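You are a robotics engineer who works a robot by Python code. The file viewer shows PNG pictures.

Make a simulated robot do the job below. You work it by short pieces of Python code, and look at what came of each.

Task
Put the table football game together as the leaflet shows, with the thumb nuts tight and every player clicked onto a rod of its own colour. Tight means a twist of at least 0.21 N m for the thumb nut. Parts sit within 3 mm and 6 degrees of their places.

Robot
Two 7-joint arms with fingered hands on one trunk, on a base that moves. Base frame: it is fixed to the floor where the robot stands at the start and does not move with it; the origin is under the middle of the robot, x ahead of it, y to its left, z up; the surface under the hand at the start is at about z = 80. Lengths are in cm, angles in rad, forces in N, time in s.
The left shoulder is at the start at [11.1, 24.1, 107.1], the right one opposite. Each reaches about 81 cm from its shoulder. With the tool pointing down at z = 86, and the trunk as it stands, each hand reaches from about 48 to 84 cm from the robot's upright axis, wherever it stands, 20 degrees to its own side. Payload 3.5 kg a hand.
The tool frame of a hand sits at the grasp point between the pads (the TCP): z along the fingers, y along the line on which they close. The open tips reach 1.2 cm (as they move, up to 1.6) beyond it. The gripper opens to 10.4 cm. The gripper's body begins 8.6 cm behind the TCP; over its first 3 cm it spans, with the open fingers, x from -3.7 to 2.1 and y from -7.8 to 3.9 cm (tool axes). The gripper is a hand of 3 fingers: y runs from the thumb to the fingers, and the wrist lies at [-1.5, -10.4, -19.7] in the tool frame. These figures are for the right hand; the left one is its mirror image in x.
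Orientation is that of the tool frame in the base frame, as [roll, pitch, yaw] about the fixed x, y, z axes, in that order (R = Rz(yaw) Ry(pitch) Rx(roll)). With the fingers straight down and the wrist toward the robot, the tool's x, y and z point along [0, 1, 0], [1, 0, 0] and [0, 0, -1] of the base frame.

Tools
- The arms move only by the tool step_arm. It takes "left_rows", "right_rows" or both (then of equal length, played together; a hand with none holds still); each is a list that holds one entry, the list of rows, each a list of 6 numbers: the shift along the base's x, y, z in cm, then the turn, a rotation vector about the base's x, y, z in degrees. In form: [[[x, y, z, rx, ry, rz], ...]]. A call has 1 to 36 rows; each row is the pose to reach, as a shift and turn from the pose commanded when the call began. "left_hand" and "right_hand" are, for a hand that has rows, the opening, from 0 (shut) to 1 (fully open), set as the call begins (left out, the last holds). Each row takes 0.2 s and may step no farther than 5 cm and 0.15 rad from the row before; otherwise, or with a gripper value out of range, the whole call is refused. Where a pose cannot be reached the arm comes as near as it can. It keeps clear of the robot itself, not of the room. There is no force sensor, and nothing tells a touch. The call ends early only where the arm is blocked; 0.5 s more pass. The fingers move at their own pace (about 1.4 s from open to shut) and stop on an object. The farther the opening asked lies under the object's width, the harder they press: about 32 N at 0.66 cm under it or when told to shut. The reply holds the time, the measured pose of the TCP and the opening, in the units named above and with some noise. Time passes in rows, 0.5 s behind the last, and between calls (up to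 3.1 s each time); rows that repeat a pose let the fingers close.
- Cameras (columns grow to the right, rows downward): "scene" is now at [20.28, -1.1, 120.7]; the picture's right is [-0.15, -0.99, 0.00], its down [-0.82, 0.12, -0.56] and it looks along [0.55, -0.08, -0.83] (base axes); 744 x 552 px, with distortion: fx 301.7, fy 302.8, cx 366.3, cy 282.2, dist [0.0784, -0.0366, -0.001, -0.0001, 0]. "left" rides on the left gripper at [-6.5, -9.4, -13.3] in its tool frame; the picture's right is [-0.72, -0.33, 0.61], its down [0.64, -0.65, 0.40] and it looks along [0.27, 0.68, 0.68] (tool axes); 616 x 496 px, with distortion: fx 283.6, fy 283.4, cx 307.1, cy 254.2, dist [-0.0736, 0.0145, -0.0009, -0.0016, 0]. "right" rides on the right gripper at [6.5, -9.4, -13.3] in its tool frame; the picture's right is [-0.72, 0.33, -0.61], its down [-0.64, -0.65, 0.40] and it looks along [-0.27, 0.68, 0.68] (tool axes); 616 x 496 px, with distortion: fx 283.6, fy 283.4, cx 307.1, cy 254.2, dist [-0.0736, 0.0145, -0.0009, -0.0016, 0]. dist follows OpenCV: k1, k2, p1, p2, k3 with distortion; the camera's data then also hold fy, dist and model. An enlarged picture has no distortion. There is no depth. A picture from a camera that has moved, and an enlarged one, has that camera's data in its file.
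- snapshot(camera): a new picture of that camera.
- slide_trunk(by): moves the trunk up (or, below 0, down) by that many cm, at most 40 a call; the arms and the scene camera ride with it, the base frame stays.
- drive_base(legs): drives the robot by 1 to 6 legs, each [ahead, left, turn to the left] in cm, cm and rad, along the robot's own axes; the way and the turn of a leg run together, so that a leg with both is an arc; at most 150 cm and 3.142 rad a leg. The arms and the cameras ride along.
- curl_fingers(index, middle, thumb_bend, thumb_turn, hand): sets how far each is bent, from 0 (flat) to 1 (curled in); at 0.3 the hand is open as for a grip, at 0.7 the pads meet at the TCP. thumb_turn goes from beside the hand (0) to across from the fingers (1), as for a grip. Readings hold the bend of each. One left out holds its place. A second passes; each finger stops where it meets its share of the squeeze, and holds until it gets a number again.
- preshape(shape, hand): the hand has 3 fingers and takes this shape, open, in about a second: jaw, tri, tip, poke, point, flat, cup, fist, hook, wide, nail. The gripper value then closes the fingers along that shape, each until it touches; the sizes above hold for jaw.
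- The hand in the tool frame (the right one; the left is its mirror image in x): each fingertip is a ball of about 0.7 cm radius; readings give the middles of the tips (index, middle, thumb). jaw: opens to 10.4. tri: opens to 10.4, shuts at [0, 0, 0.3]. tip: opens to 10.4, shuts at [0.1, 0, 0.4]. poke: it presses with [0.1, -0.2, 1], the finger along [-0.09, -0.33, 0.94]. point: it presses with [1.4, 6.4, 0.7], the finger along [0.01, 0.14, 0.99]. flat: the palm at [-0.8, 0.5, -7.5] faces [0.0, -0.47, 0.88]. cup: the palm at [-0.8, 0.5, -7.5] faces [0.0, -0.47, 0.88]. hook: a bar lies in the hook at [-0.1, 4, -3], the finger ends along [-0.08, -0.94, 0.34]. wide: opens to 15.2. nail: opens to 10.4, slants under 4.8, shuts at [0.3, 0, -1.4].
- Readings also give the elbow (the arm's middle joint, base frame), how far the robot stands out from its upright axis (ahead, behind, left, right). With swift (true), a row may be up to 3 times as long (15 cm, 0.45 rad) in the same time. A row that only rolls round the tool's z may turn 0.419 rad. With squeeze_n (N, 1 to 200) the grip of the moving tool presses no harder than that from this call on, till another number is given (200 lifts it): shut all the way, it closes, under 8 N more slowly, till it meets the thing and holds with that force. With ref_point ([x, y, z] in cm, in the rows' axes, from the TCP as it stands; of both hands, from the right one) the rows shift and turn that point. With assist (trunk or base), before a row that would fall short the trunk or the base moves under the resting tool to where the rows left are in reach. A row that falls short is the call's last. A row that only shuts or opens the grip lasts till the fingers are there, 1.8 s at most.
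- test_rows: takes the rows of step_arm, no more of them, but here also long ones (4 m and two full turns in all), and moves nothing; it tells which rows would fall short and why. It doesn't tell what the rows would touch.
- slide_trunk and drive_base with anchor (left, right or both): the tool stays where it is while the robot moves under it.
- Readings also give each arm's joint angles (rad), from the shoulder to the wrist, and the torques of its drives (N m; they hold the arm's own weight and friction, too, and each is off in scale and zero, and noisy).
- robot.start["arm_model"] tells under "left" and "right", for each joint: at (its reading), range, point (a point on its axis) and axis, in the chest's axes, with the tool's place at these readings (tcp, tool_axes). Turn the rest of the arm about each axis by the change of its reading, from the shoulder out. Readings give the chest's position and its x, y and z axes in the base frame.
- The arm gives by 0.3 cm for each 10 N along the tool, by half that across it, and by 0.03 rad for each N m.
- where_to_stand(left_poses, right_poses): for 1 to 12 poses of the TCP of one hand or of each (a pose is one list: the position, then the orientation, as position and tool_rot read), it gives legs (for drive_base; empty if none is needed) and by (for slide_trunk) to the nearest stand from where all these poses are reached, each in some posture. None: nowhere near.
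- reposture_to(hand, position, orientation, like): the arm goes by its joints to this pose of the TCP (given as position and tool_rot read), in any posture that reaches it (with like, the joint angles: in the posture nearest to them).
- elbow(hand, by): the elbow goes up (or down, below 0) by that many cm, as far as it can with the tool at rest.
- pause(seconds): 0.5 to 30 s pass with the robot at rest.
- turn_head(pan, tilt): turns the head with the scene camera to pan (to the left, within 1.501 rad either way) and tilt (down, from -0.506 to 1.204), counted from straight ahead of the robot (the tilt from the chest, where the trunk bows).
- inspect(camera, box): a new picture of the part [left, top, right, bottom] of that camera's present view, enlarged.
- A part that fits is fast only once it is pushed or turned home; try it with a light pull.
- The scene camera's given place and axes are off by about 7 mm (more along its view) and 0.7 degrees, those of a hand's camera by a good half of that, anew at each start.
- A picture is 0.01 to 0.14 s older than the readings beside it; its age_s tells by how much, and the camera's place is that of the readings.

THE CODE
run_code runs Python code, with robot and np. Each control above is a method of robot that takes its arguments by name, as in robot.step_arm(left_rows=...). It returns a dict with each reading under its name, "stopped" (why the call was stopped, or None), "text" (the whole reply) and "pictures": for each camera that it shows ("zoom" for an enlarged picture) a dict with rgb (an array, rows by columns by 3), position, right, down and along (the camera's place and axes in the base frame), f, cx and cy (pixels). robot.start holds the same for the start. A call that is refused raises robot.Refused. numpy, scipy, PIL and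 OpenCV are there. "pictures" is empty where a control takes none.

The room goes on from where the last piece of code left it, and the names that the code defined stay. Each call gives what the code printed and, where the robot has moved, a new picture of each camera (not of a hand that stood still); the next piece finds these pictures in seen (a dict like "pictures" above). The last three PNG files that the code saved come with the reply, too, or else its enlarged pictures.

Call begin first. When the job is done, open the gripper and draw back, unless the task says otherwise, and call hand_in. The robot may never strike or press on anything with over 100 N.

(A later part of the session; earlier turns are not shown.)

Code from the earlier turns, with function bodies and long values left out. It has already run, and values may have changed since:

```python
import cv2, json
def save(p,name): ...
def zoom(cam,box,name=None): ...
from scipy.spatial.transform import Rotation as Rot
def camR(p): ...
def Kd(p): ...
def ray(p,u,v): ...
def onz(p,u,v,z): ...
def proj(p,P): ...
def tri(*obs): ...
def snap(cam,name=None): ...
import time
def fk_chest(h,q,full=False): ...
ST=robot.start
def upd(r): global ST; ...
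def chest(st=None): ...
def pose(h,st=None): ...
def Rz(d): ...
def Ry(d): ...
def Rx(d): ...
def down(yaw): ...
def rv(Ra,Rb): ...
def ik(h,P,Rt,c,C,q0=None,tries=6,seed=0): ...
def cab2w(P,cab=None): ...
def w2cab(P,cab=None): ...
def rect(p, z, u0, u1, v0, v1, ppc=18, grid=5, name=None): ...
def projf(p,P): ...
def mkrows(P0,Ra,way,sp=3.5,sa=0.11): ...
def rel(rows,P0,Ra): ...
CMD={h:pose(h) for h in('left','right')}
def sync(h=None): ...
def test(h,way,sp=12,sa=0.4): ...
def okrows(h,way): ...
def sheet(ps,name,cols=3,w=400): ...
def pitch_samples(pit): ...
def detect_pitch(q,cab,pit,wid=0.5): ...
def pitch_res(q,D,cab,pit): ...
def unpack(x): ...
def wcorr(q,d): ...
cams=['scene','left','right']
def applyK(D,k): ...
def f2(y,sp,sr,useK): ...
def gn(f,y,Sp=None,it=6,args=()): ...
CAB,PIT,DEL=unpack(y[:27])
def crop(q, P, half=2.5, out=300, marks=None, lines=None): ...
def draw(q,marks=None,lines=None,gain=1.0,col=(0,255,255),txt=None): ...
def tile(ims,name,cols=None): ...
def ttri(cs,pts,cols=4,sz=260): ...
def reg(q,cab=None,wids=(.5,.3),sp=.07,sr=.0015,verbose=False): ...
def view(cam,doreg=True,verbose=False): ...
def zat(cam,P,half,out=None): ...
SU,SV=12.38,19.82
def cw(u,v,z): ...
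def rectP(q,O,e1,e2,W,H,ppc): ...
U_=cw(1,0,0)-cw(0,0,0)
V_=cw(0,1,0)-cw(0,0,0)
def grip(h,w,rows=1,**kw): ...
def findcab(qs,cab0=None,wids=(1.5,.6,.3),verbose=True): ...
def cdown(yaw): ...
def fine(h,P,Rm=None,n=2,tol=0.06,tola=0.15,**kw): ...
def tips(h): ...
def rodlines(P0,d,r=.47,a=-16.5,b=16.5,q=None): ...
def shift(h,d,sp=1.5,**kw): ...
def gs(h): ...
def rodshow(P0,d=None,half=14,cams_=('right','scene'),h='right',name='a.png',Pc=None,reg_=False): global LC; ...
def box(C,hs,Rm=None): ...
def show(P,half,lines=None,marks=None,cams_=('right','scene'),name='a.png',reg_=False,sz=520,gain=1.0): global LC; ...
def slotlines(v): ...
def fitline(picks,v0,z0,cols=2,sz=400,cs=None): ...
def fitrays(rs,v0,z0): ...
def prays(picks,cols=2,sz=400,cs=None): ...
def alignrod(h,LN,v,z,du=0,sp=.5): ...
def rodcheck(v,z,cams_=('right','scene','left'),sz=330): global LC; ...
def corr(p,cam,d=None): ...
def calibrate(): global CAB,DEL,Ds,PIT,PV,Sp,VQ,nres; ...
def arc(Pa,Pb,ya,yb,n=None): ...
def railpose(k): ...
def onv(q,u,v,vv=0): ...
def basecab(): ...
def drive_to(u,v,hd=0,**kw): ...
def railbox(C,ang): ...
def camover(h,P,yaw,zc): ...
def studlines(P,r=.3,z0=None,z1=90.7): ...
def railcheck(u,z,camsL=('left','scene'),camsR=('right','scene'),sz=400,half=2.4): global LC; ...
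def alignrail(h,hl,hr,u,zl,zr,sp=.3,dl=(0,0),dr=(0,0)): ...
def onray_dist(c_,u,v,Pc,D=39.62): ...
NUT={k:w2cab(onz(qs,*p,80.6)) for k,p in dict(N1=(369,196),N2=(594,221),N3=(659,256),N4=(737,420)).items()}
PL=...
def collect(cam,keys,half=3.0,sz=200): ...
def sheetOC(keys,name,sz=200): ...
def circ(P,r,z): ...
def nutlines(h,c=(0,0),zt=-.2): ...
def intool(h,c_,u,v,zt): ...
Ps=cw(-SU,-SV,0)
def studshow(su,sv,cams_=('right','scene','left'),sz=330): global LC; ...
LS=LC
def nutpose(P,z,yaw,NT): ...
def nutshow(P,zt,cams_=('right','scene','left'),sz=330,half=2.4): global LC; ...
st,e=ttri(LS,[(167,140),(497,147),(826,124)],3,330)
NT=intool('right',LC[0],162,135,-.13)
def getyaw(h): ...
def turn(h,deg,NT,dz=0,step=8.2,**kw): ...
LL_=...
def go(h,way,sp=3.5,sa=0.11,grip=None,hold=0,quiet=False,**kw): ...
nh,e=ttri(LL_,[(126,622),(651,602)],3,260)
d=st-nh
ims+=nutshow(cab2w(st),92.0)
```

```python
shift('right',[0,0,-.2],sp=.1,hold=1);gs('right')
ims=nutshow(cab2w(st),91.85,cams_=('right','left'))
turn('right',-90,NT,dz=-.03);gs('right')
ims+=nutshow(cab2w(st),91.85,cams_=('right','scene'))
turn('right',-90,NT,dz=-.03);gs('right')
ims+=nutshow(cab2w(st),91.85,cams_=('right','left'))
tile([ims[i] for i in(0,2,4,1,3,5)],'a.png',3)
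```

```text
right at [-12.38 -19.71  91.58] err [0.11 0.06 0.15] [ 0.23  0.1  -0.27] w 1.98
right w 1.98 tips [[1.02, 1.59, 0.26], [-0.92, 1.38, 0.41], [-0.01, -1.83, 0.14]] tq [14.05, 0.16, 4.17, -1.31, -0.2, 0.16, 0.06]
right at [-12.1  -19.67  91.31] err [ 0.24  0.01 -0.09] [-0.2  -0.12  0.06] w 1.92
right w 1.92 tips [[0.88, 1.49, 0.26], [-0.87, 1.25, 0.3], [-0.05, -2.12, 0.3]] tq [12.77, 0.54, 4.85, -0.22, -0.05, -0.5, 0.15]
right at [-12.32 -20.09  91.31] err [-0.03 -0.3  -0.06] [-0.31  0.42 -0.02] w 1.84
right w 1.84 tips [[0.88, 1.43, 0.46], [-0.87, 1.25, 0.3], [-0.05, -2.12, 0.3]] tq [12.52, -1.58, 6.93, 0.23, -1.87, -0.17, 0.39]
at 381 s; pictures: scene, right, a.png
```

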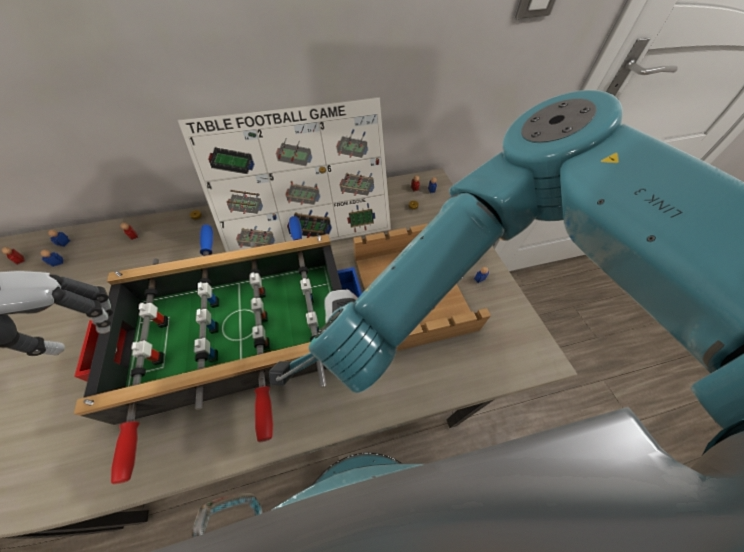

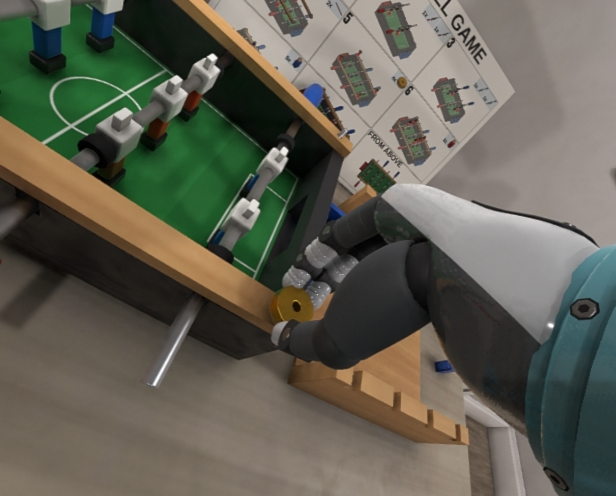

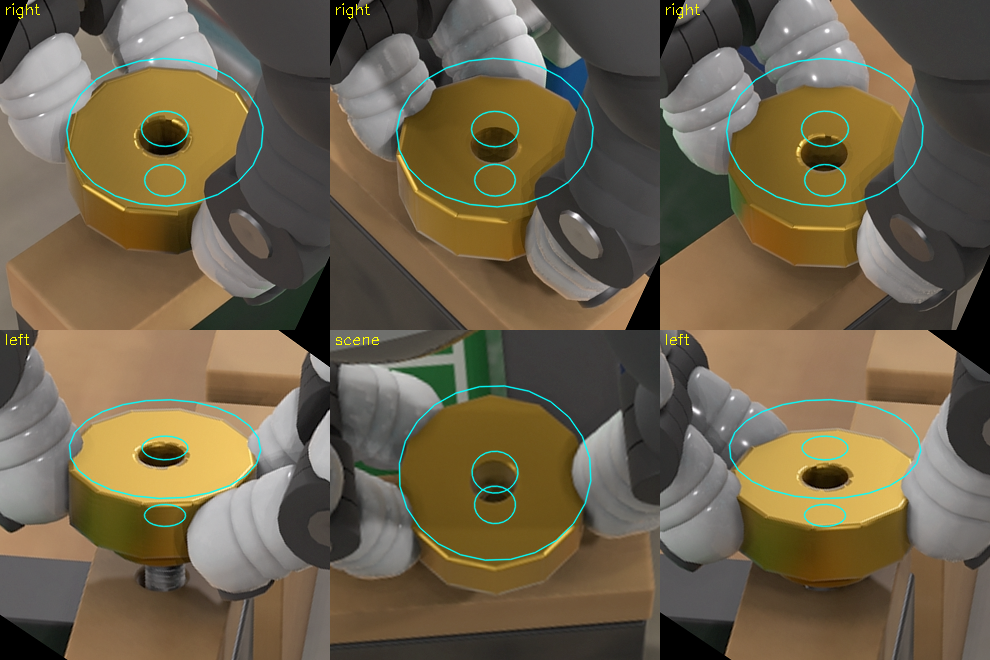

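```python
grip('right',4.2);gs('right')
def nutz(P,cam='left',z0=91.3,show_=None):
    view(cam);c_=zat(cam,np.r_[P[:2],z0],2.0,320);im=c_['rgb'].astype(float)
    hsv=cv2.cvtColor(c_['rgb'],cv2.COLOR_RGB2HSV)
    return c_
ims=nutshow(cab2w(st),91.37,cams_=('right','left'))
go('right',nutpose(Ps,91.25,-8,NT),quiet=True)
turn('right',178,NT);gs('right')
ims+=nutshow(cab2w(st),91.37,cams_=('right','left'))
tile(ims,'a.png',4)
```

```text
right w 4.39 tips [[0.83, 2.76, 0.35], [-0.92, 2.84, 0.34], [0.03, -3.02, 0.21]] tq [10.85, -0.24, 4.52, 1.48, -0.49, -0.31, 0.1]
right at [-12.32 -19.6   91.24] err [ 0.15  0.22 -0.01] [ 0.4  -0.03 -0.19] w 4.39
right w 4.39 tips [[0.83, 2.76, 0.35], [-0.92, 2.84, 0.34], [0.02, -2.91, 0.27]] tq [13.52, -0.41, 4.59, -0.23, 0.39, 0.31, 0.08]
at 388 s; pictures: scene, right, a.png
```

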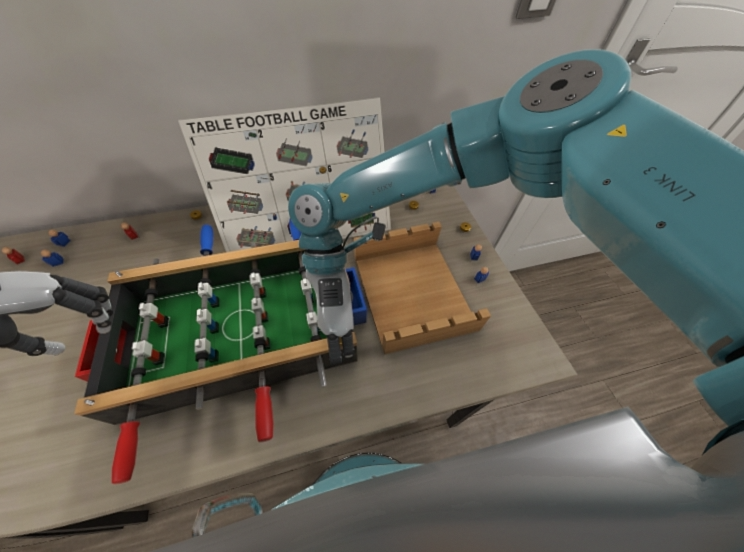

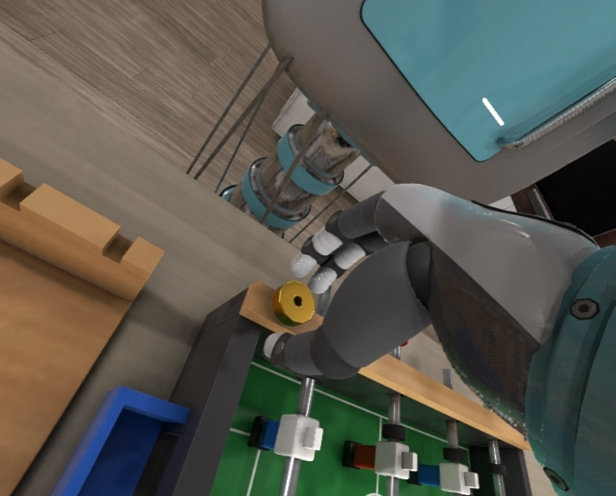

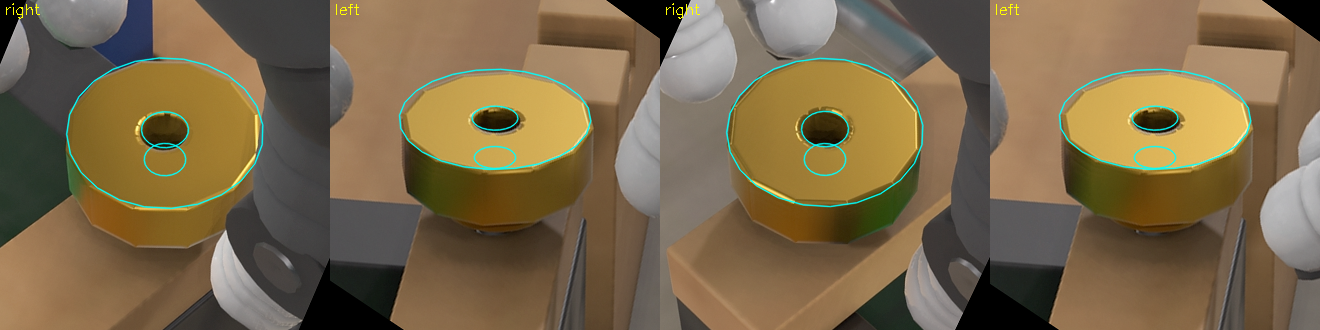

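```python
def twist(h):
    q=ST[h+'_joint angles'];P,Rr,pts,axs=fk_chest(h,q,True);tq=np.array(ST[h+'_joint torques'])
    M=np.linalg.solve(axs[4:],tq[4:]);r_=P+Rr[:,2]*.4-pts[5];L_=np.linalg.norm(r_);r_/=L_
    F=np.cross(M,r_)/L_*100
    return M@r_/(r_@Rr[:,2]),Rr.T@F
def stepturn(h,n,deg,NT,dz):
    for i in range(n):
        turn(h,deg,NT,dz=dz,quiet=True);T,F=twist(h);ft=np.array(ST[h+'_fingertips'])
        print('%6.0f T %.2f F'%(getyaw(h),T),F,'z %.2f'%pose(h)[0][2],'yawerr %.1f'%np.degrees(rv(pose(h)[1],CMD[h][1]))[2],ft[:,0],ft[:,1],ft[:,2])
print(twist('right'))
shift('right',-.08*U_-.12*V_,quiet=True)
grip('right',0,squeeze_n=16);gs('right');print(twist('right'))
stepturn('right',12,-15,NT,-.027)
tile(nutshow(cab2w(st),90.9,cams_=('right','left')),'a.png')
```

```text
(np.float64(0.029976929780396216), array([ 0.59,  1.86, -1.01]))
right w 2.16 tips [[0.89, 1.73, 0.43], [-0.93, 1.6, 0.41], [0.0, -1.77, 0.21]] tq [13.51, -0.39, 4.6, -0.39, 0.42, 0.42, 0.13]
(np.float64(0.06294541822372111), array([ 1.04,  2.08, -1.16]))
   155 T 0.02 F [ 1.    1.08 -0.64] z 91.15 yawerr -0.2 [ 0.89 -0.88 -0.03] [ 1.73  1.5  -1.8 ] [0.43 0.46 0.34]
   140 T -0.01 F [ 0.13  1.39 -0.73] z 91.36 yawerr -0.4 [ 0.9  -0.88  0.12] [ 1.59  1.5  -1.74] [0.39 0.46 0.33]
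   125 T 0.13 F [-1.76 -0.71  0.5 ] z 91.35 yawerr -0.2 [ 0.9  -0.88  0.06] [ 1.59  1.5  -1.82] [0.39 0.46 0.19]
   110 T 0.11 F [-2.76 -0.62  0.53] z 91.32 yawerr -0.2 [ 0.9  -0.88  0.06] [ 1.59  1.38 -1.82] [0.39 0.3  0.19]
    95 T 0.25 F [-3.03  0.34  0.05] z 91.32 yawerr -0.3 [ 0.9  -0.88  0.02] [ 1.59  1.38 -1.9 ] [0.39 0.3  0.3 ]
    80 T 0.12 F [-1.41  1.41 -0.62] z 91.12 yawerr -0.3 [ 0.93 -0.94  0.02] [ 1.51  1.24 -1.9 ] [0.39 0.29 0.3 ]
    65 T 0.12 F [-1.03  2.41 -1.17] z 91.16 yawerr -0.4 [ 0.93 -0.91  0.11] [ 1.54  1.35 -1.78] [0.42 0.34 0.34]
    50 T 0.07 F [ 0.68  4.42 -2.35] z 91.14 yawerr -0.3 [ 0.87 -0.88  0.01] [ 1.44  1.29 -1.85] [0.34 0.26 0.27]
    35 T 0.08 F [-0.79  3.22 -1.61] z 91.19 yawerr -0.2 [ 0.87 -0.88  0.01] [ 1.44  1.29 -1.85] [0.34 0.26 0.27]
    20 T 0.11 F [ 1.62  4.17 -2.28] z 91.18 yawerr -0.0 [ 0.87 -0.88  0.01] [ 1.44  1.29 -1.85] [0.34 0.26 0.27]
     5 T 0.14 F [ 1.86  2.62 -1.5 ] z 90.99 yawerr -0.2 [ 0.87 -0.88  0.01] [ 1.44  1.29 -1.85] [0.34 0.26 0.27]
   -10 T 0.13 F [ 2.74  3.77 -2.16] z 90.97 yawerr 0.0 [ 0.87 -0.88  0.01] [ 1.44  1.29 -1.85] [0.34 0.26 0.27]
at 400 s; pictures: scene, right, a.png
```

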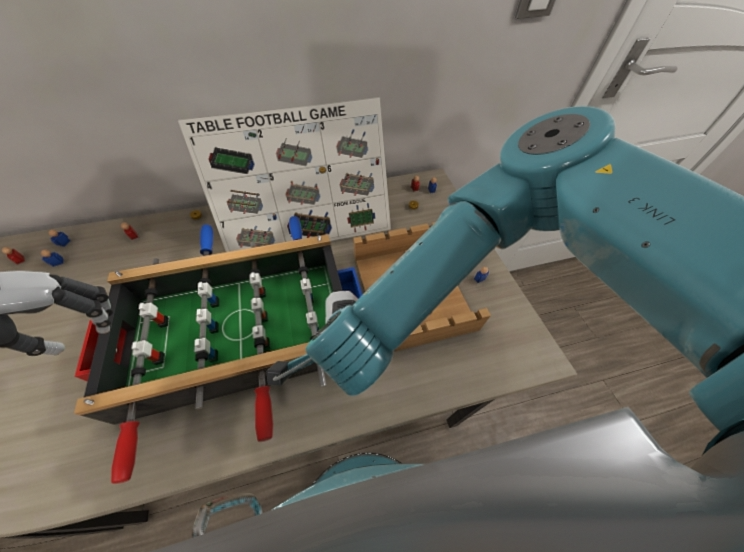

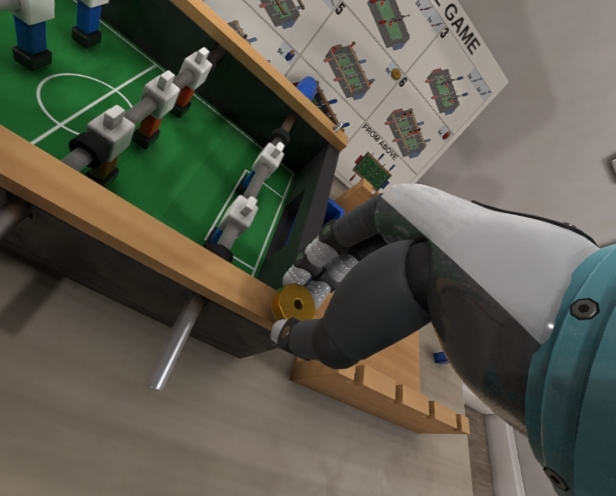

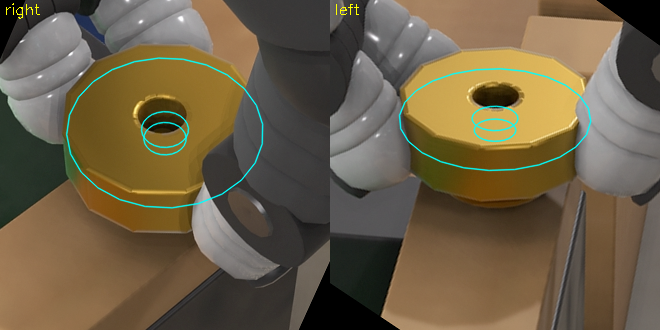

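```python
def stroke(h,P,z,y0,y1,NT,sq=12,off=(0,0),op=4.2,chk=1):
    P=np.array(P)+off[0]*U_+off[1]*V_
    grip(h,op)
    yc=getyaw(h);yc=y1+((yc-y1+180)%360-180)
    n=max(1,int(np.ceil(abs(y0-yc)/8.2)))
    go(h,[nutpose(P,z,yc+(y0-yc)*i/n,NT) for i in range(0,n+1)],sa=.149,quiet=True)
    grip(h,0,squeeze_n=sq);w=ST[h+'_gripper_width'];T0=twist(h)[0];out=[]
    for k in range(chk):
        turn(h,(y1-y0)/chk,NT,dz=(y1-y0)/3600/chk,quiet=True);out.append(twist(h)[0])
    ft=np.array(ST[h+'_fingertips'])
    print('w %.2f T0 %.2f T'%(w,T0),np.array(out),'F',twist(h)[1],ft[:,0],ft[:,1],ft[:,2]);return out[-1]
t0=time.time();z=91.29;NT=np.array([0,-.2,-.13]);ims=[]
for i in range(6):
    T=stroke('right',Ps,z-.13,170,-30,NT,off=(-.05,-.05),chk=2);z-=.0556
    if i%2: ims+=nutshow(cab2w(st),z,cams_=('left',))
    if T>.3:break
tile(ims,'a.png');print(z,time.time()-t0)
```

```text
!!STOP None [ 0.04  0.16 -0.05] [ 0.26  0.39 77.07] 0.0, -6.283]
trunk travel left (down, up): [-35.9, 39.5]
robot x, y, heading: [3.76, -31.37, 0.171]
stands out: [43.3, 24.0, 60.2, 33.4]
chest position: [6.58, -30.7, 126.58]
chest axes: [[0.9818, 0.1706, -0.0839], [-0.1712, 0.9852, -0.0001], [0.0827, 0.0145, 0.9965]]
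head pan, tilt: [-0.248, 0.977]
Traceback (most recent call last):
  File "code87", line 15, in <module>
    T=stroke('right',Ps,z-.13,170,-30,NT,off=(-.05,-.05),chk=2);z-=.0556
  File "code87", line 10, in stroke
    turn(h,(y1-y0)/chk,NT,dz=(y1-y0)/3600/chk,quiet=True);out.append(twist(h)[0])
    ~~~~^^^^^^^^^^^^^^^^^^^^^^^^^^^^^^^^^^^^^^^^^^^^^^^^^
  File "code82", line 8, in turn
    return go(h,way,sa=.149,**kw)
  File "code83", line 20, in go
    print('!!STOP',r['stopped'],P-ch[-1][0],np.degrees(rv(Rm,ch[-1][1])),r['text'][-300:]); sync(h); raise RuntimeError('move fell short')
                                                                                                     ^^^^^^^^^^^^^^^^^^^^^^^^^^^^^^^^^^^^^
RuntimeError: move fell short
at 414 s; pictures: scene, right
```

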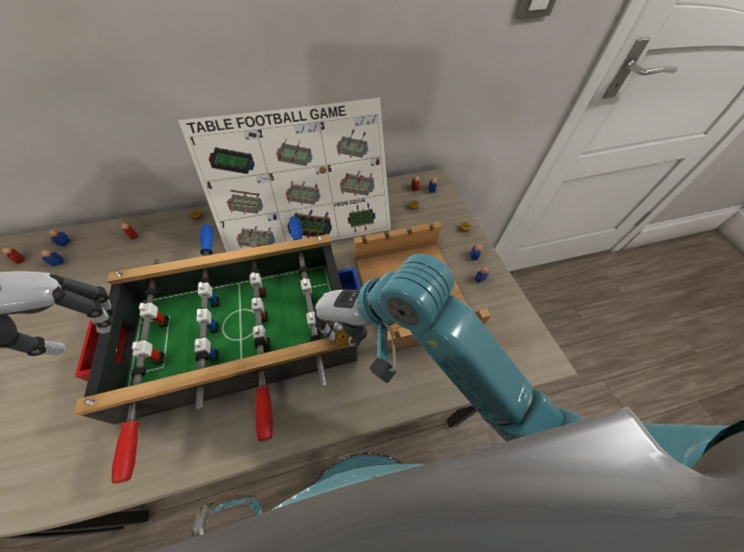

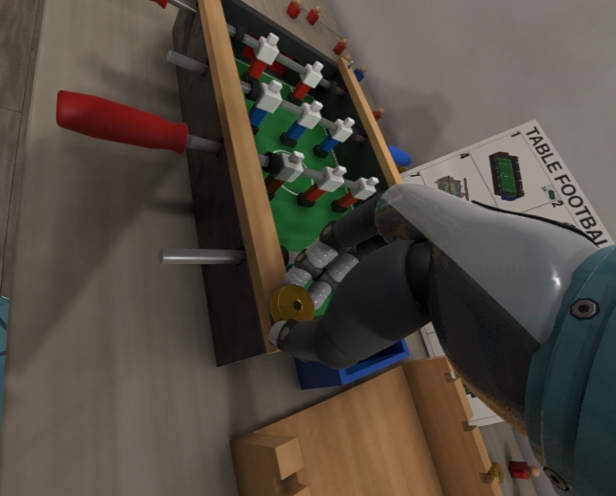

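```python
print(ST['text'][ST['text'].find('right_position'):][:700]);print([k for k in ST.keys()])
grip('right',4.2);print(w2cab(ST['right_elbow']))
r=upd(robot.elbow(hand='right',by=20));print(r['stopped'],r['text'][:200],w2cab(ST['right_elbow']),ST['right_joint angles'],w2cab(pose('right')[0]))
```

```text
right_position: [38.69, -28.55, 91.05]
right_tool_rot: [-3.137, -0.006, 2.572]
right_gripper_width: 1.92
right_shape: tri
right_bend: [0.64, 0.66, 0.6, 1.0]
right_fingertips: [[0.79, 1.48, 0.45], [-0.86, 1.33, 0.32], [0.02, -2.02, 0.26]]
right_joint angles: [0.168, 0.133, -0.557, 2.211, -2.847, 1.569, 3.016]
right_joint torques: [6.93, -3.79, 0.8, 5.4, 0.02, -1.6, 0.18]
right_elbow: [18.04, -55.64, 96.66]
right hand out of reach, approached as far as the arm can: row 4 (row 4: joint 5, 7 at its end (1 is at the shoulder); short by 0.0 cm and 0.14 rad)
right joints allow a turn about the tool's z of: [0.0, -6.283]
trunk travel left (down, up): [-35.9, 39.5]
robot x, y, heading: [3.76, -31.37,
['stopped', 'text', 'time', 'left_position', 'left_tool_rot', 'left_gripper_width', 'left_shape', 'left_bend', 'left_fingertips', 'left_joint angles', 'left_joint torques', 'left_elbow', 'right_position', 'right_tool_rot', 'right_gripper_width', 'right_shape', 'right_bend', 'right_fingertips', 'right_joint angles', 'right_joint torques', 'right_elbow', 'right hand out of reach, approached as far as the arm can', "right joints allow a turn about the tool's z of", 'trunk travel left (down, up)', 'robot x, y, heading', 'stands out', 'chest position', 'chest axes', 'head pan, tilt', 'pictures']
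[-37.75 -42.68  96.65]
None time: 416.2
left_position: [36.76, 5.58, 101.98]
left_tool_rot: [3.14, 0.003, 0.671]
left_gripper_width: 3.73
left_shape: tri
left_bend: [0.55, 0.56, 0.56, 1.0]
left_fingertips: [[-0.88, 2.56, 0.38],  [-37.75 -42.68  96.65] [0.168, 0.129, -0.564, 2.21, -2.859, 1.562, 3.016] [-12.11 -19.74  91.1 ]
at 416 s; pictures: scene, right
```

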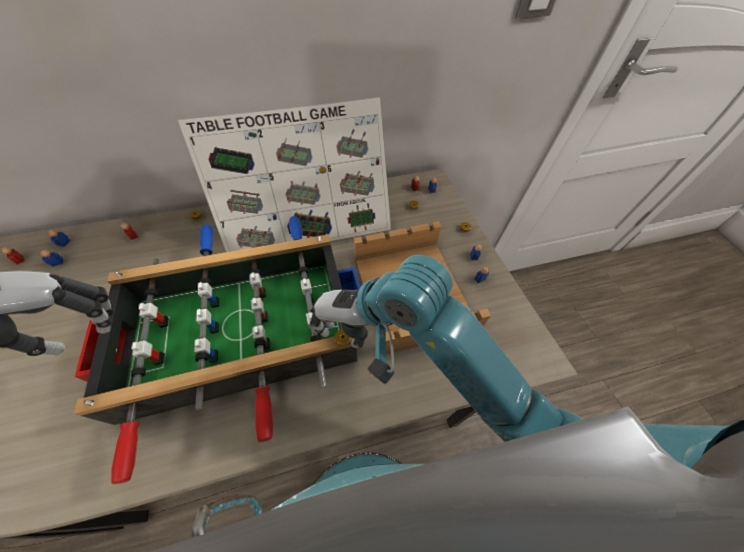

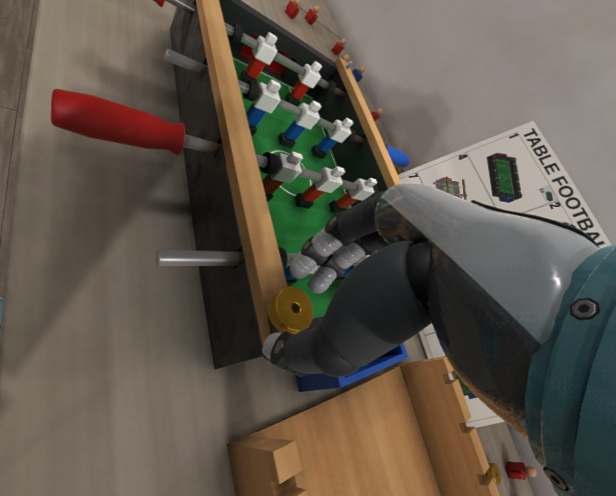

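```python
sync('right');yw=getyaw('right');print(yw)
P=CMD['right'][0]
way=[(P+[0,0,3],cdown(yw+15)),(P+[0,0,8],cdown(yw+35)),(cw(-6,-36,108),cdown(90))]
if okrows('right',way):
    go('right',way,sp=2);print(ST['right_joint angles'],w2cab(ST['right_elbow']))
    def repost(h,P,Rm,like):
        r=upd(robot.reposture_to(hand=h,position=[float(x) for x in P],orientation=[float(x) for x in Rot.from_matrix(Rm).as_euler('xyz')],like=like));CMD[h]=(np.array(P),Rm)
        print(r['stopped'],w2cab(pose(h)[0]),ST[h+'_joint angles'],np.degrees(rv(pose(h)[1],Rm)))
    repost('right',cw(-4,-40,110),cdown(50),[1.065,1.283,-0.798,1.974,1.655,-1.176,-0.281])
```

```text
46.90236197256897
right at [ -6.05 -35.99 108.  ] err [-0.05  0.01  0.  ] [0.15 0.03 0.11] w 4.18
[0.894, 0.726, -0.454, 1.908, -1.522, 1.731, 2.475] [-23.72 -59.06 112.35]
None [ -4.   -40.04 110.02] [1.08, 1.122, -0.759, 2.096, 1.511, -1.285, -0.023] [-0.08 -0.22  0.28]
at 424 s; pictures: scene, right
```

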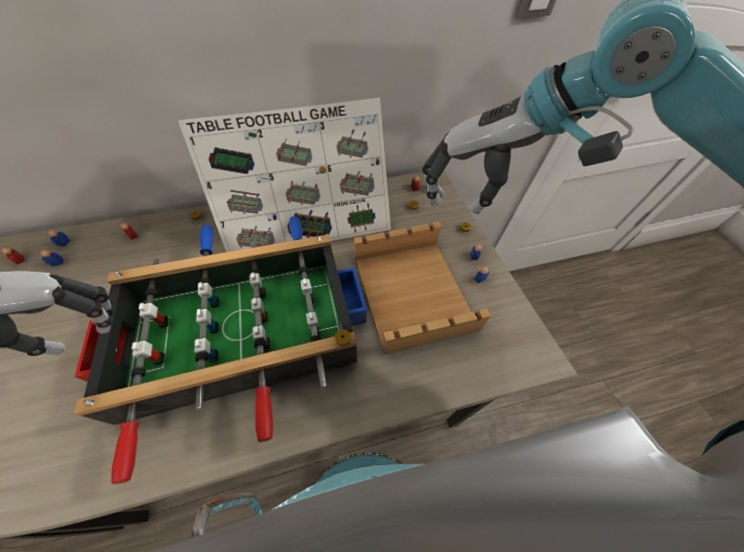

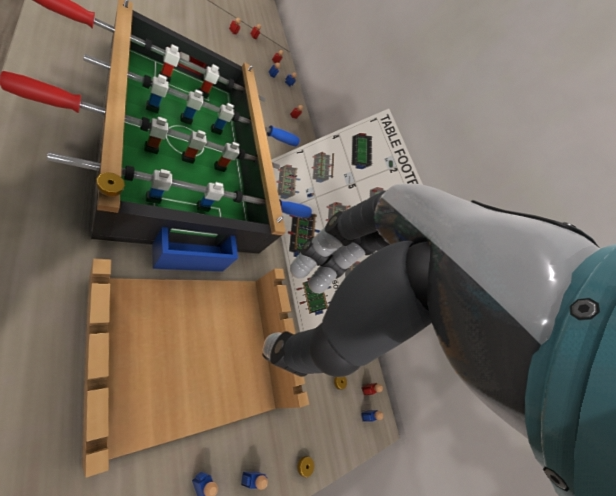

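```python
go('left',(cw(-6,16,111),cdown(-62)),quiet=True)
r=upd(robot.slide_trunk(by=-9));sync();print(w2cab(chest()[0]))
go('left',(cw(-8,14,102),cdown(-62)),quiet=True)
go('right',[(np.r_[Ps[:2],98],cdown(70)),nutpose(Ps,91.12,70,NT)],sp=2.5)
def stroke(h,P,z,y0,y1,NT,sq=12,off=(0,0),op=4.2,chk=1):
    P=np.array(P)+off[0]*U_+off[1]*V_
    grip(h,op);mid=(y0+y1)/2
    yc=getyaw(h);yc=mid+((yc-mid+180)%360-180)
    n=max(1,int(np.ceil(abs(y0-yc)/8.2)))
    go(h,[nutpose(P,z,yc+(y0-yc)*i/n,NT) for i in range(0,n+1)],sa=.149,quiet=True)
    grip(h,0,squeeze_n=sq);w=ST[h+'_gripper_width'];T0=twist(h)[0];out=[];j6=[ST[h+'_joint angles'][5]]
    for k in range(chk):
        turn(h,(y1-y0)/chk,NT,dz=(y1-y0)/3600/chk,quiet=True);out.append(twist(h)[0]);j6.append(ST[h+'_joint angles'][5])
    ft=np.array(ST[h+'_fingertips'])
    print('w %.2f T0 %.2f T'%(w,T0),np.array(out),'F',twist(h)[1],ft[:,0],ft[:,1],'j6',np.array(j6),'elb %.0f'%ST[h+'_elbow'][2]);return out[-1]
z=91.26;ims=[]
for i in range(2):
    T=stroke('right',Ps,z-.13,165,-15,NT,off=(-.05,-.05),chk=3);z-=.05
    ims+=nutshow(cab2w(st),z,cams_=('left',))
tile(ims,'a.png')
```

```text
[-41.65 -16.33 117.68]
right at [-12.41 -19.62  91.09] err [-0.09 -0.   -0.03] [-0.43  0.07 -0.41] w 4.18
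w 2.04 T0 0.03 T [0.1  0.13 0.11] F [ 2.48  2.21 -1.33] [ 0.92 -0.92  0.24] [ 1.5   1.54 -1.86] j6 [-1.78 -1.31 -1.57 -2.  ] elb 112
w 1.77 T0 -0.02 T [-0.05  0.02  0.11] F [-1.35  0.15  0.02] [ 0.94 -0.88 -0.06] [ 1.25  1.44 -2.05] j6 [-1.35 -0.59 -1.08 -1.88] elb 116
at 456 s; pictures: scene, right, a.png
```

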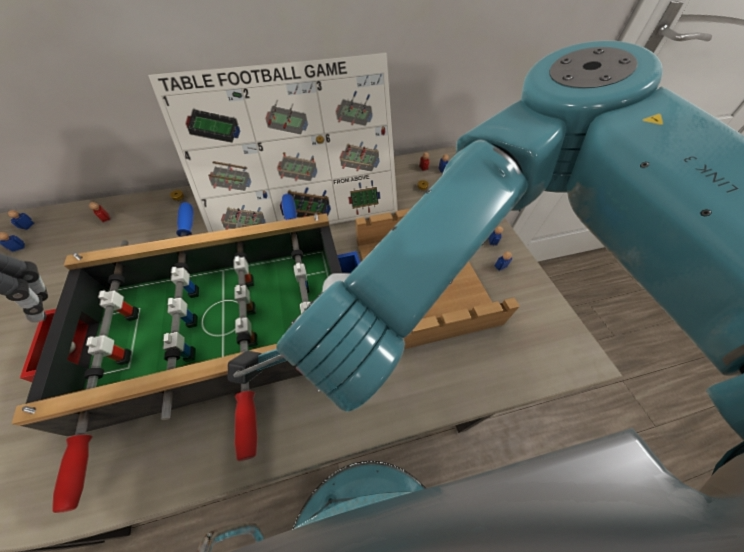

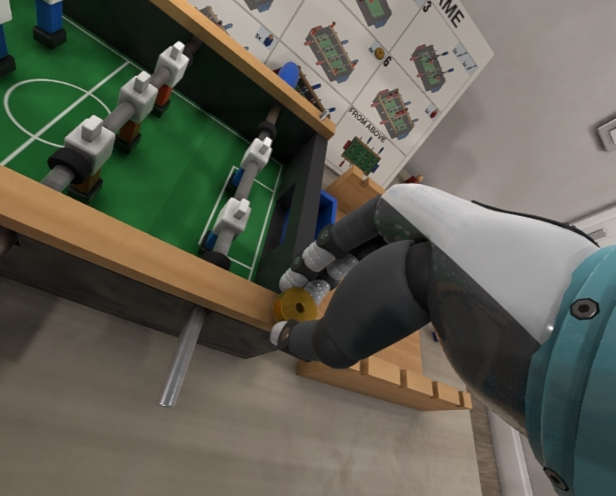

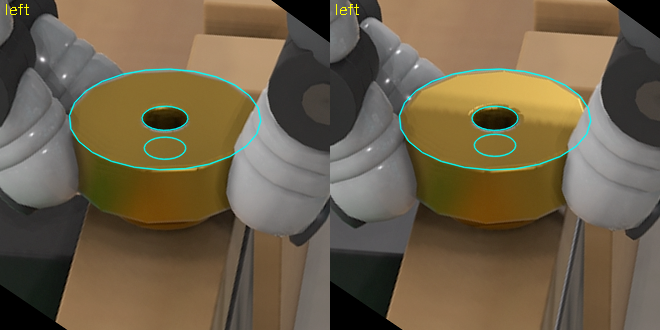

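```python
def keepelbow(h,zmax):
    if ST[h+'_elbow'][2]>zmax:
        grip(h,4.2);upd(robot.elbow(hand=h,by=float(zmax-2-ST[h+'_elbow'][2])))
ims=[]
for i in range(6):
    T=stroke('right',Ps,z-.13,170,0,NT,off=(-.05,-.05),chk=3);z-=.047
    ims+=nutshow(cab2w(st),z,cams_=('left',))
    if T>.28:break
    keepelbow('right',118)
tile(ims,'a.png',3);print(z)
```

```text
w 1.92 T0 0.01 T [0.15 0.12 0.04] F [ 0.31  2.09 -1.1 ] [ 0.9  -0.99  0.02] [ 1.3   1.38 -1.99] j6 [-1.37 -0.67 -0.86 -1.78] elb 115
w 2.11 T0 -0.01 T [0.07 0.09 0.05] F [ 5.01  2.63 -1.74] [ 0.94 -0.87 -0.18] [ 1.54  1.36 -1.94] j6 [-1.4  -0.71 -0.88 -1.78] elb 115
w 2.11 T0 0.03 T [-0.    0.1  -0.02] F [-0.67  1.47 -0.71] [ 0.95 -0.86  0.05] [ 1.37  1.41 -2.07] j6 [-1.39 -0.71 -0.89 -1.79] elb 115
!!STOP None [-1.18 -0.57 -0.13] [-1.1   1.26  1.13] 349, -2.793]
trunk travel left (down, up): [-26.9, 48.5]
robot x, y, heading: [3.75, -31.38, 0.171]
stands out: [45.3, 24.0, 60.6, 44.8]
chest position: [8.87, -30.49, 117.78]
chest axes: [[0.9742, 0.1693, -0.1491], [-0.1711, 0.9853, 0.0012], [0.1471, 0.0244, 0.9888]]
head pan, tilt: [-0.248, 0.977]
Traceback (most recent call last):
  File "code91", line 7, in <module>
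    T=stroke('right',Ps,z-.13,170,0,NT,off=(-.05,-.05),chk=3);z-=.047
  File "code90", line 14, in stroke
    turn(h,(y1-y0)/chk,NT,dz=(y1-y0)/3600/chk,quiet=True);out.append(twist(h)[0]);j6.append(ST[h+'_joint angles'][5])
    ~~~~^^^^^^^^^^^^^^^^^^^^^^^^^^^^^^^^^^^^^^^^^^^^^^^^^
  File "code82", line 8, in turn
    return go(h,way,sa=.149,**kw)
  File "code83", line 20, in go
    print('!!STOP',r['stopped'],P-ch[-1][0],np.degrees(rv(Rm,ch[-1][1])),r['text'][-300:]); sync(h); raise RuntimeError('move fell short')
                                                                                                     ^^^^^^^^^^^^^^^^^^^^^^^^^^^^^^^^^^^^^
RuntimeError: move fell short
at 509 s; pictures: scene, right, 912_zoom.png, 921_zoom.png, 930_zoom.png
```

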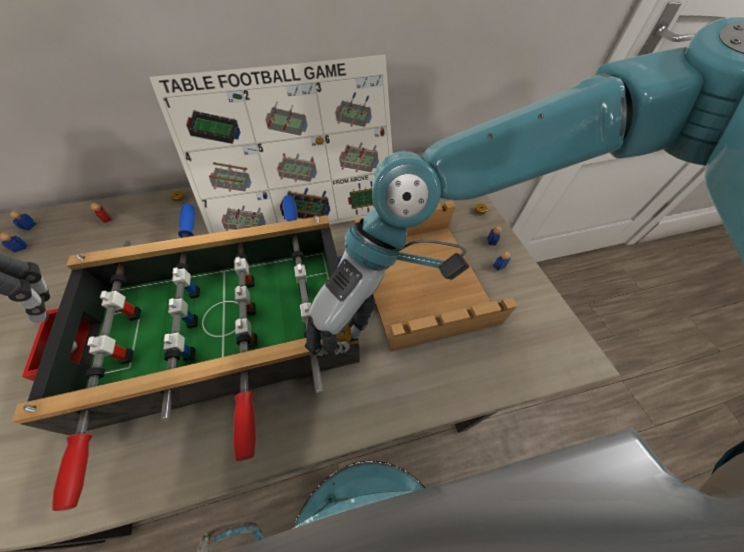

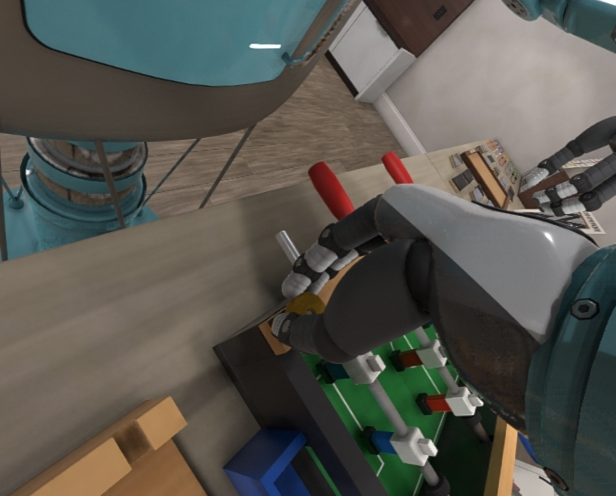

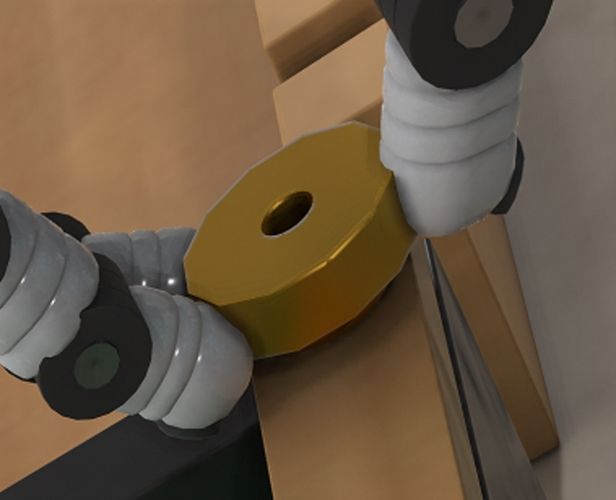

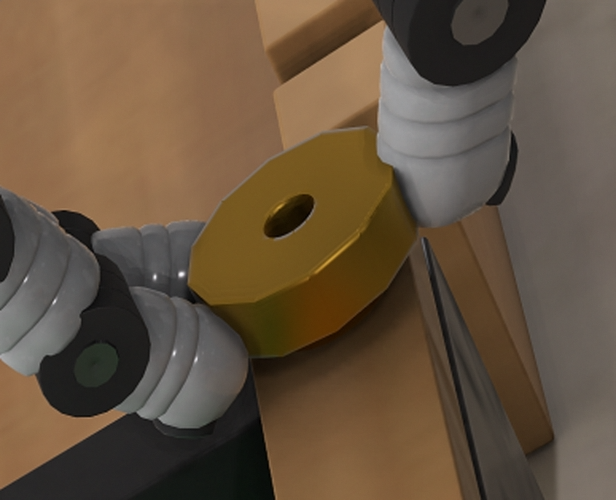

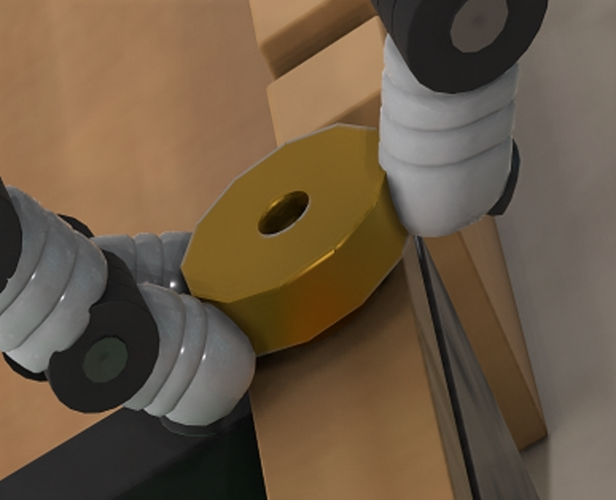

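```python
print(ST['text'][ST['text'].find('right_position'):][:600]);print(twist('right'),getyaw('right'))
ims=nutshow(cab2w(st),z,half=3.5)
grip('right',4.4);print(w2cab(pose('right')[0]));gs('right')
ims+=nutshow(cab2w(st),z,half=3.5);tile(ims,'a.png',3)
CAB2=findcab([corr(snap(c_),c_) for c_ in ('scene','left')],wids=(.8,.3))
```

```text
right_position: [37.17, -29.05, 90.74]
right_tool_rot: [-3.138, -0.029, -2.535]
right_gripper_width: 1.93
right_shape: tri
right_bend: [0.7, 0.56, 0.63, 1.0]
right_fingertips: [[0.86, 0.95, 0.24], [-0.48, 2.28, 0.5], [0.11, -1.56, 0.22]]
right_joint angles: [1.836, 0.562, -1.946, 2.035, 2.019, -0.754, -0.819]
right_joint torques: [16.69, 1.58, 10.14, -9.19, -2.92, 4.39, -0.58]
right_elbow: [43.75, -62.64, 119.63]
right joints allow a turn about the tool's z of: [0.349, -2.793]
trunk travel left (down, up): [-26.9, 48.5]
robot x, y, heading: [3.75, -31.38, 0.171]
stands out: [45.3, 24.0, 60.6, 
(np.float64(0.3996656495129883), array([-25.1 ,   2.17,   0.76])) 114.47064866029179
[-13.29 -19.85  90.73]
right w 5.01 tips [[0.89, 2.93, 0.33], [-0.79, 3.77, 0.29], [0.01, -3.07, 0.29]] tq [16.34, 2.58, 8.67, -6.6, -1.92, 2.7, -0.17]
cab 46.94 -6.99 9.66 n=276 rms 0.063
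at 510 s; pictures: scene, right, a.png
```

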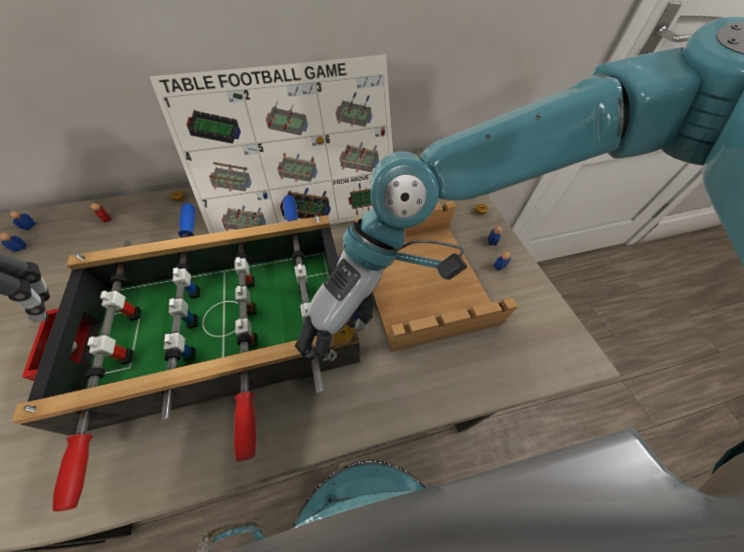

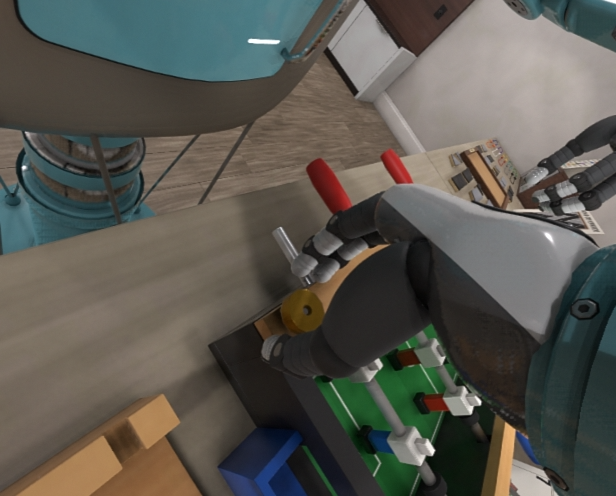

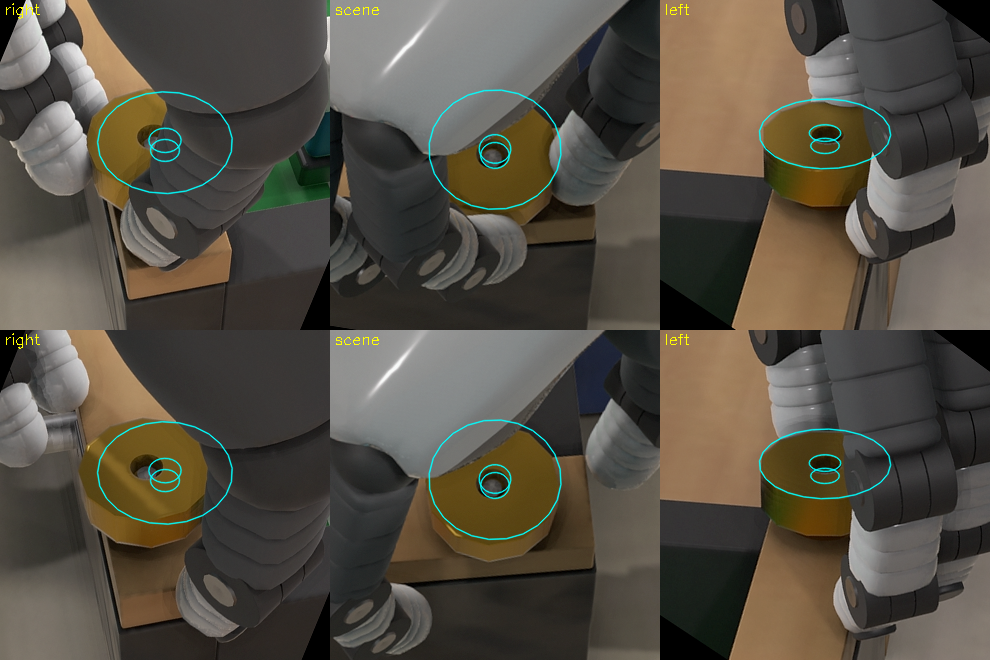

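```python
P,Rm=pose('right');sync('right')
shift('right',-0.9*U_+[0,0,0.5],sp=.4,quiet=True);gs('right');shift('right',[0,0,4],sp=1.5);gs('right')
go('right',(cw(-2,-27,101),cdown(75)))
def relocate(cams_=('scene','left','right'),wids=(.8,.4,.3)):
    global CAB,U_,V_
    CAB=findcab([corr(snap(c_),c_) for c_ in cams_],wids=wids)
    U_=cw(1,0,0)-cw(0,0,0);V_=cw(0,1,0)-cw(0,0,0)
CAB0=dict(CAB);NUTW={k:cab2w(v) for k,v in NUT.items()};PLW={k:cab2w(v) for k,v in PL.items()}
relocate()
ims=[]
for c_ in cams:view(c_,verbose=True)
for cam,su,sv in[('right',-1,-1),('left',-1,-1),('right',1,-1),('left',-1,1),('scene',1,1),('scene',-1,1)]:
    P=cw(su*SU,sv*SV,89.9);c_=zat(cam,P,2.5,300);ims.append(draw(c_,None,studlines(P,.375,z1=89.45)+studlines(P)+([circ(P,1.38,91.0)] if su+sv==-2 else []),gain=1.3))
tile(ims,'a.png',3)
```

```text
right w 4.37 tips [[0.89, 2.93, 0.33], [-1.05, 2.4, 0.17], [0.0, -3.03, 0.32]] tq [12.09, 0.13, 4.97, 0.62, 0.25, 0.4, 0.14]
right at [-13.34 -19.58  95.37] err [0.79 0.42 0.14] [ 0.66 -0.66 -1.26] w 4.41
right w 4.41 tips [[0.89, 2.93, 0.33], [-0.92, 2.88, 0.48], [0.0, -3.03, 0.32]] tq [11.47, 0.01, 5.4, -0.47, 0.42, 0.26, 0.05]
right at [ -1.35 -26.95 101.  ] err [0.63 0.17 0.  ] [ 0.04 -1.15 -1.4 ] w 4.41
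cab 46.90 -6.96 9.71 n=423 rms 0.082
reg scene 138 0.047 [ 0.03 -0.01 -0.02] [-0.01  0.04 -0.03]
reg left 157 0.038 [ 0.01 -0.03 -0.07] [0.03 0.09 0.04]
reg right 135 0.024 [ 0.02 -0.04  0.02] [-0.03 -0.01 -0.05]
at 515 s; pictures: scene, right, a.png
```

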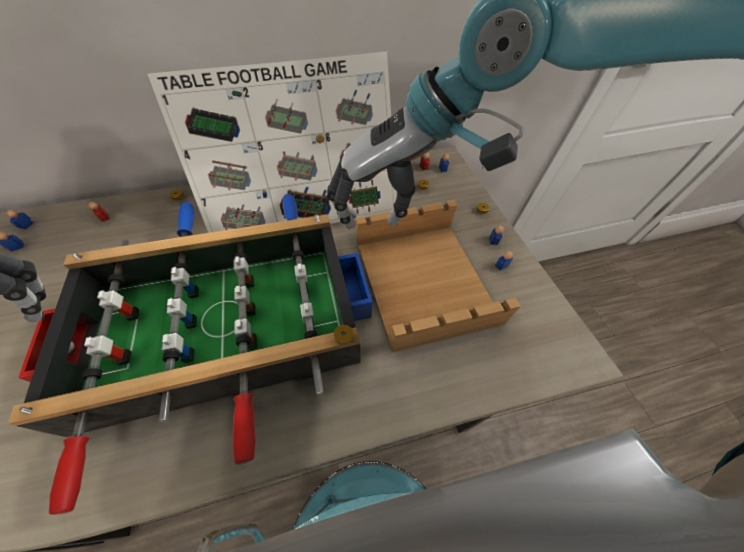

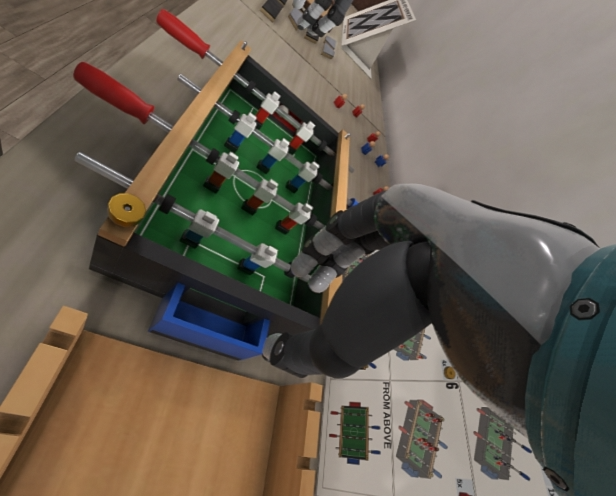

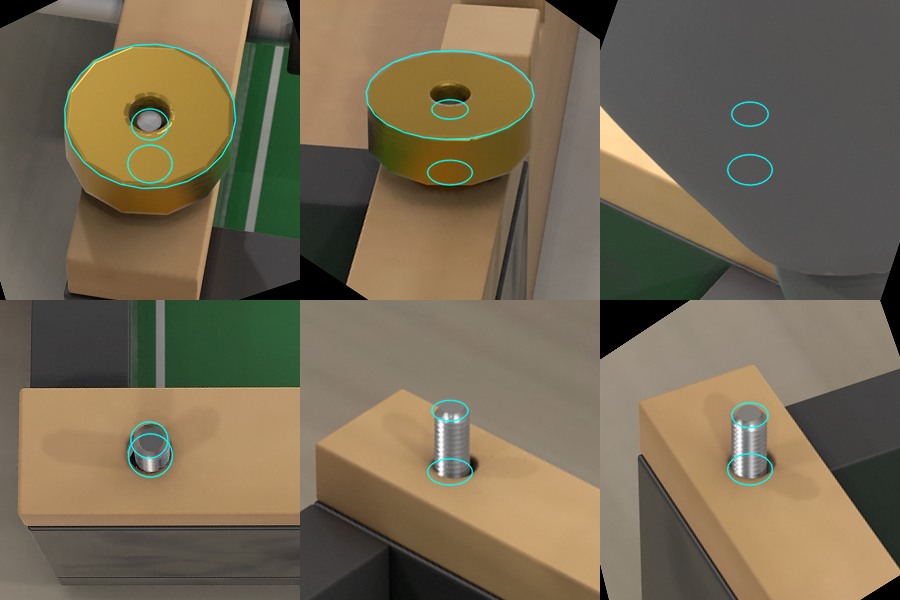

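```python
def resync(h,n=4):
    es=[];ws=[]
    for i in range(n):
        shift(h,[0,0,.6*(-1)**i],quiet=True);P,Rm=pose(h);es.append(P-CMD[h][0]);ws.append(rv(Rm,CMD[h][1]))
    CMD[h]=(CMD[h][0]+np.mean(es,0),Rot.from_rotvec(np.mean(ws,0)).as_matrix()@CMD[h][1]);print('resync',np.mean(es,0),np.std(es,0),np.degrees(np.mean(ws,0)))
resync('right')
Ps=cw(-SU,-SV,0)
go('right',[(np.r_[Ps[:2],96],cdown(90)),(np.r_[Ps[:2],94],cdown(130)),(np.r_[Ps[:2],93],cdown(170))],sp=2.5);go('right',nutpose(Ps,91.2,170,NT),sp=.6)
grip('right',0,squeeze_n=12);gs('right');print(twist('right'),w2cab(tips('right')))
show(np.r_[Ps[:2],90.3],3,[circ(Ps,1.38,91.0),circ(Ps,1.38,90.0),[cw(-13.48,v,89.45) for v in(-22,-16)]],tips('right'),('right','left'),reg_=True)
```

```text
resync [ 0.62  0.28 -0.06] [0.03 0.03 0.06] [ 0.01 -1.15 -1.34]
right at [-12.21 -19.65  93.12] err [0.14 0.19 0.12] [-0.06  0.21  0.17] w 4.41
right at [-12.48 -19.79  91.3 ] err [0.1  0.01 0.1 ] [-0.06  0.21  0.11] w 4.41
right w 1.98 tips [[0.84, 1.54, 0.49], [-0.78, 1.7, 0.38], [0.03, -1.77, 0.27]] tq [12.91, -0.48, 5.37, 0.12, 0.52, -0.16, 0.04]
(np.float64(-0.012854332011382266), array([ 0.42,  2.09, -1.11])) [[-14.11 -20.37  90.83]
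 [-13.99 -18.74  90.94]
 [-10.71 -20.14  91.03]]
at 525 s; pictures: scene, right, a.png
```

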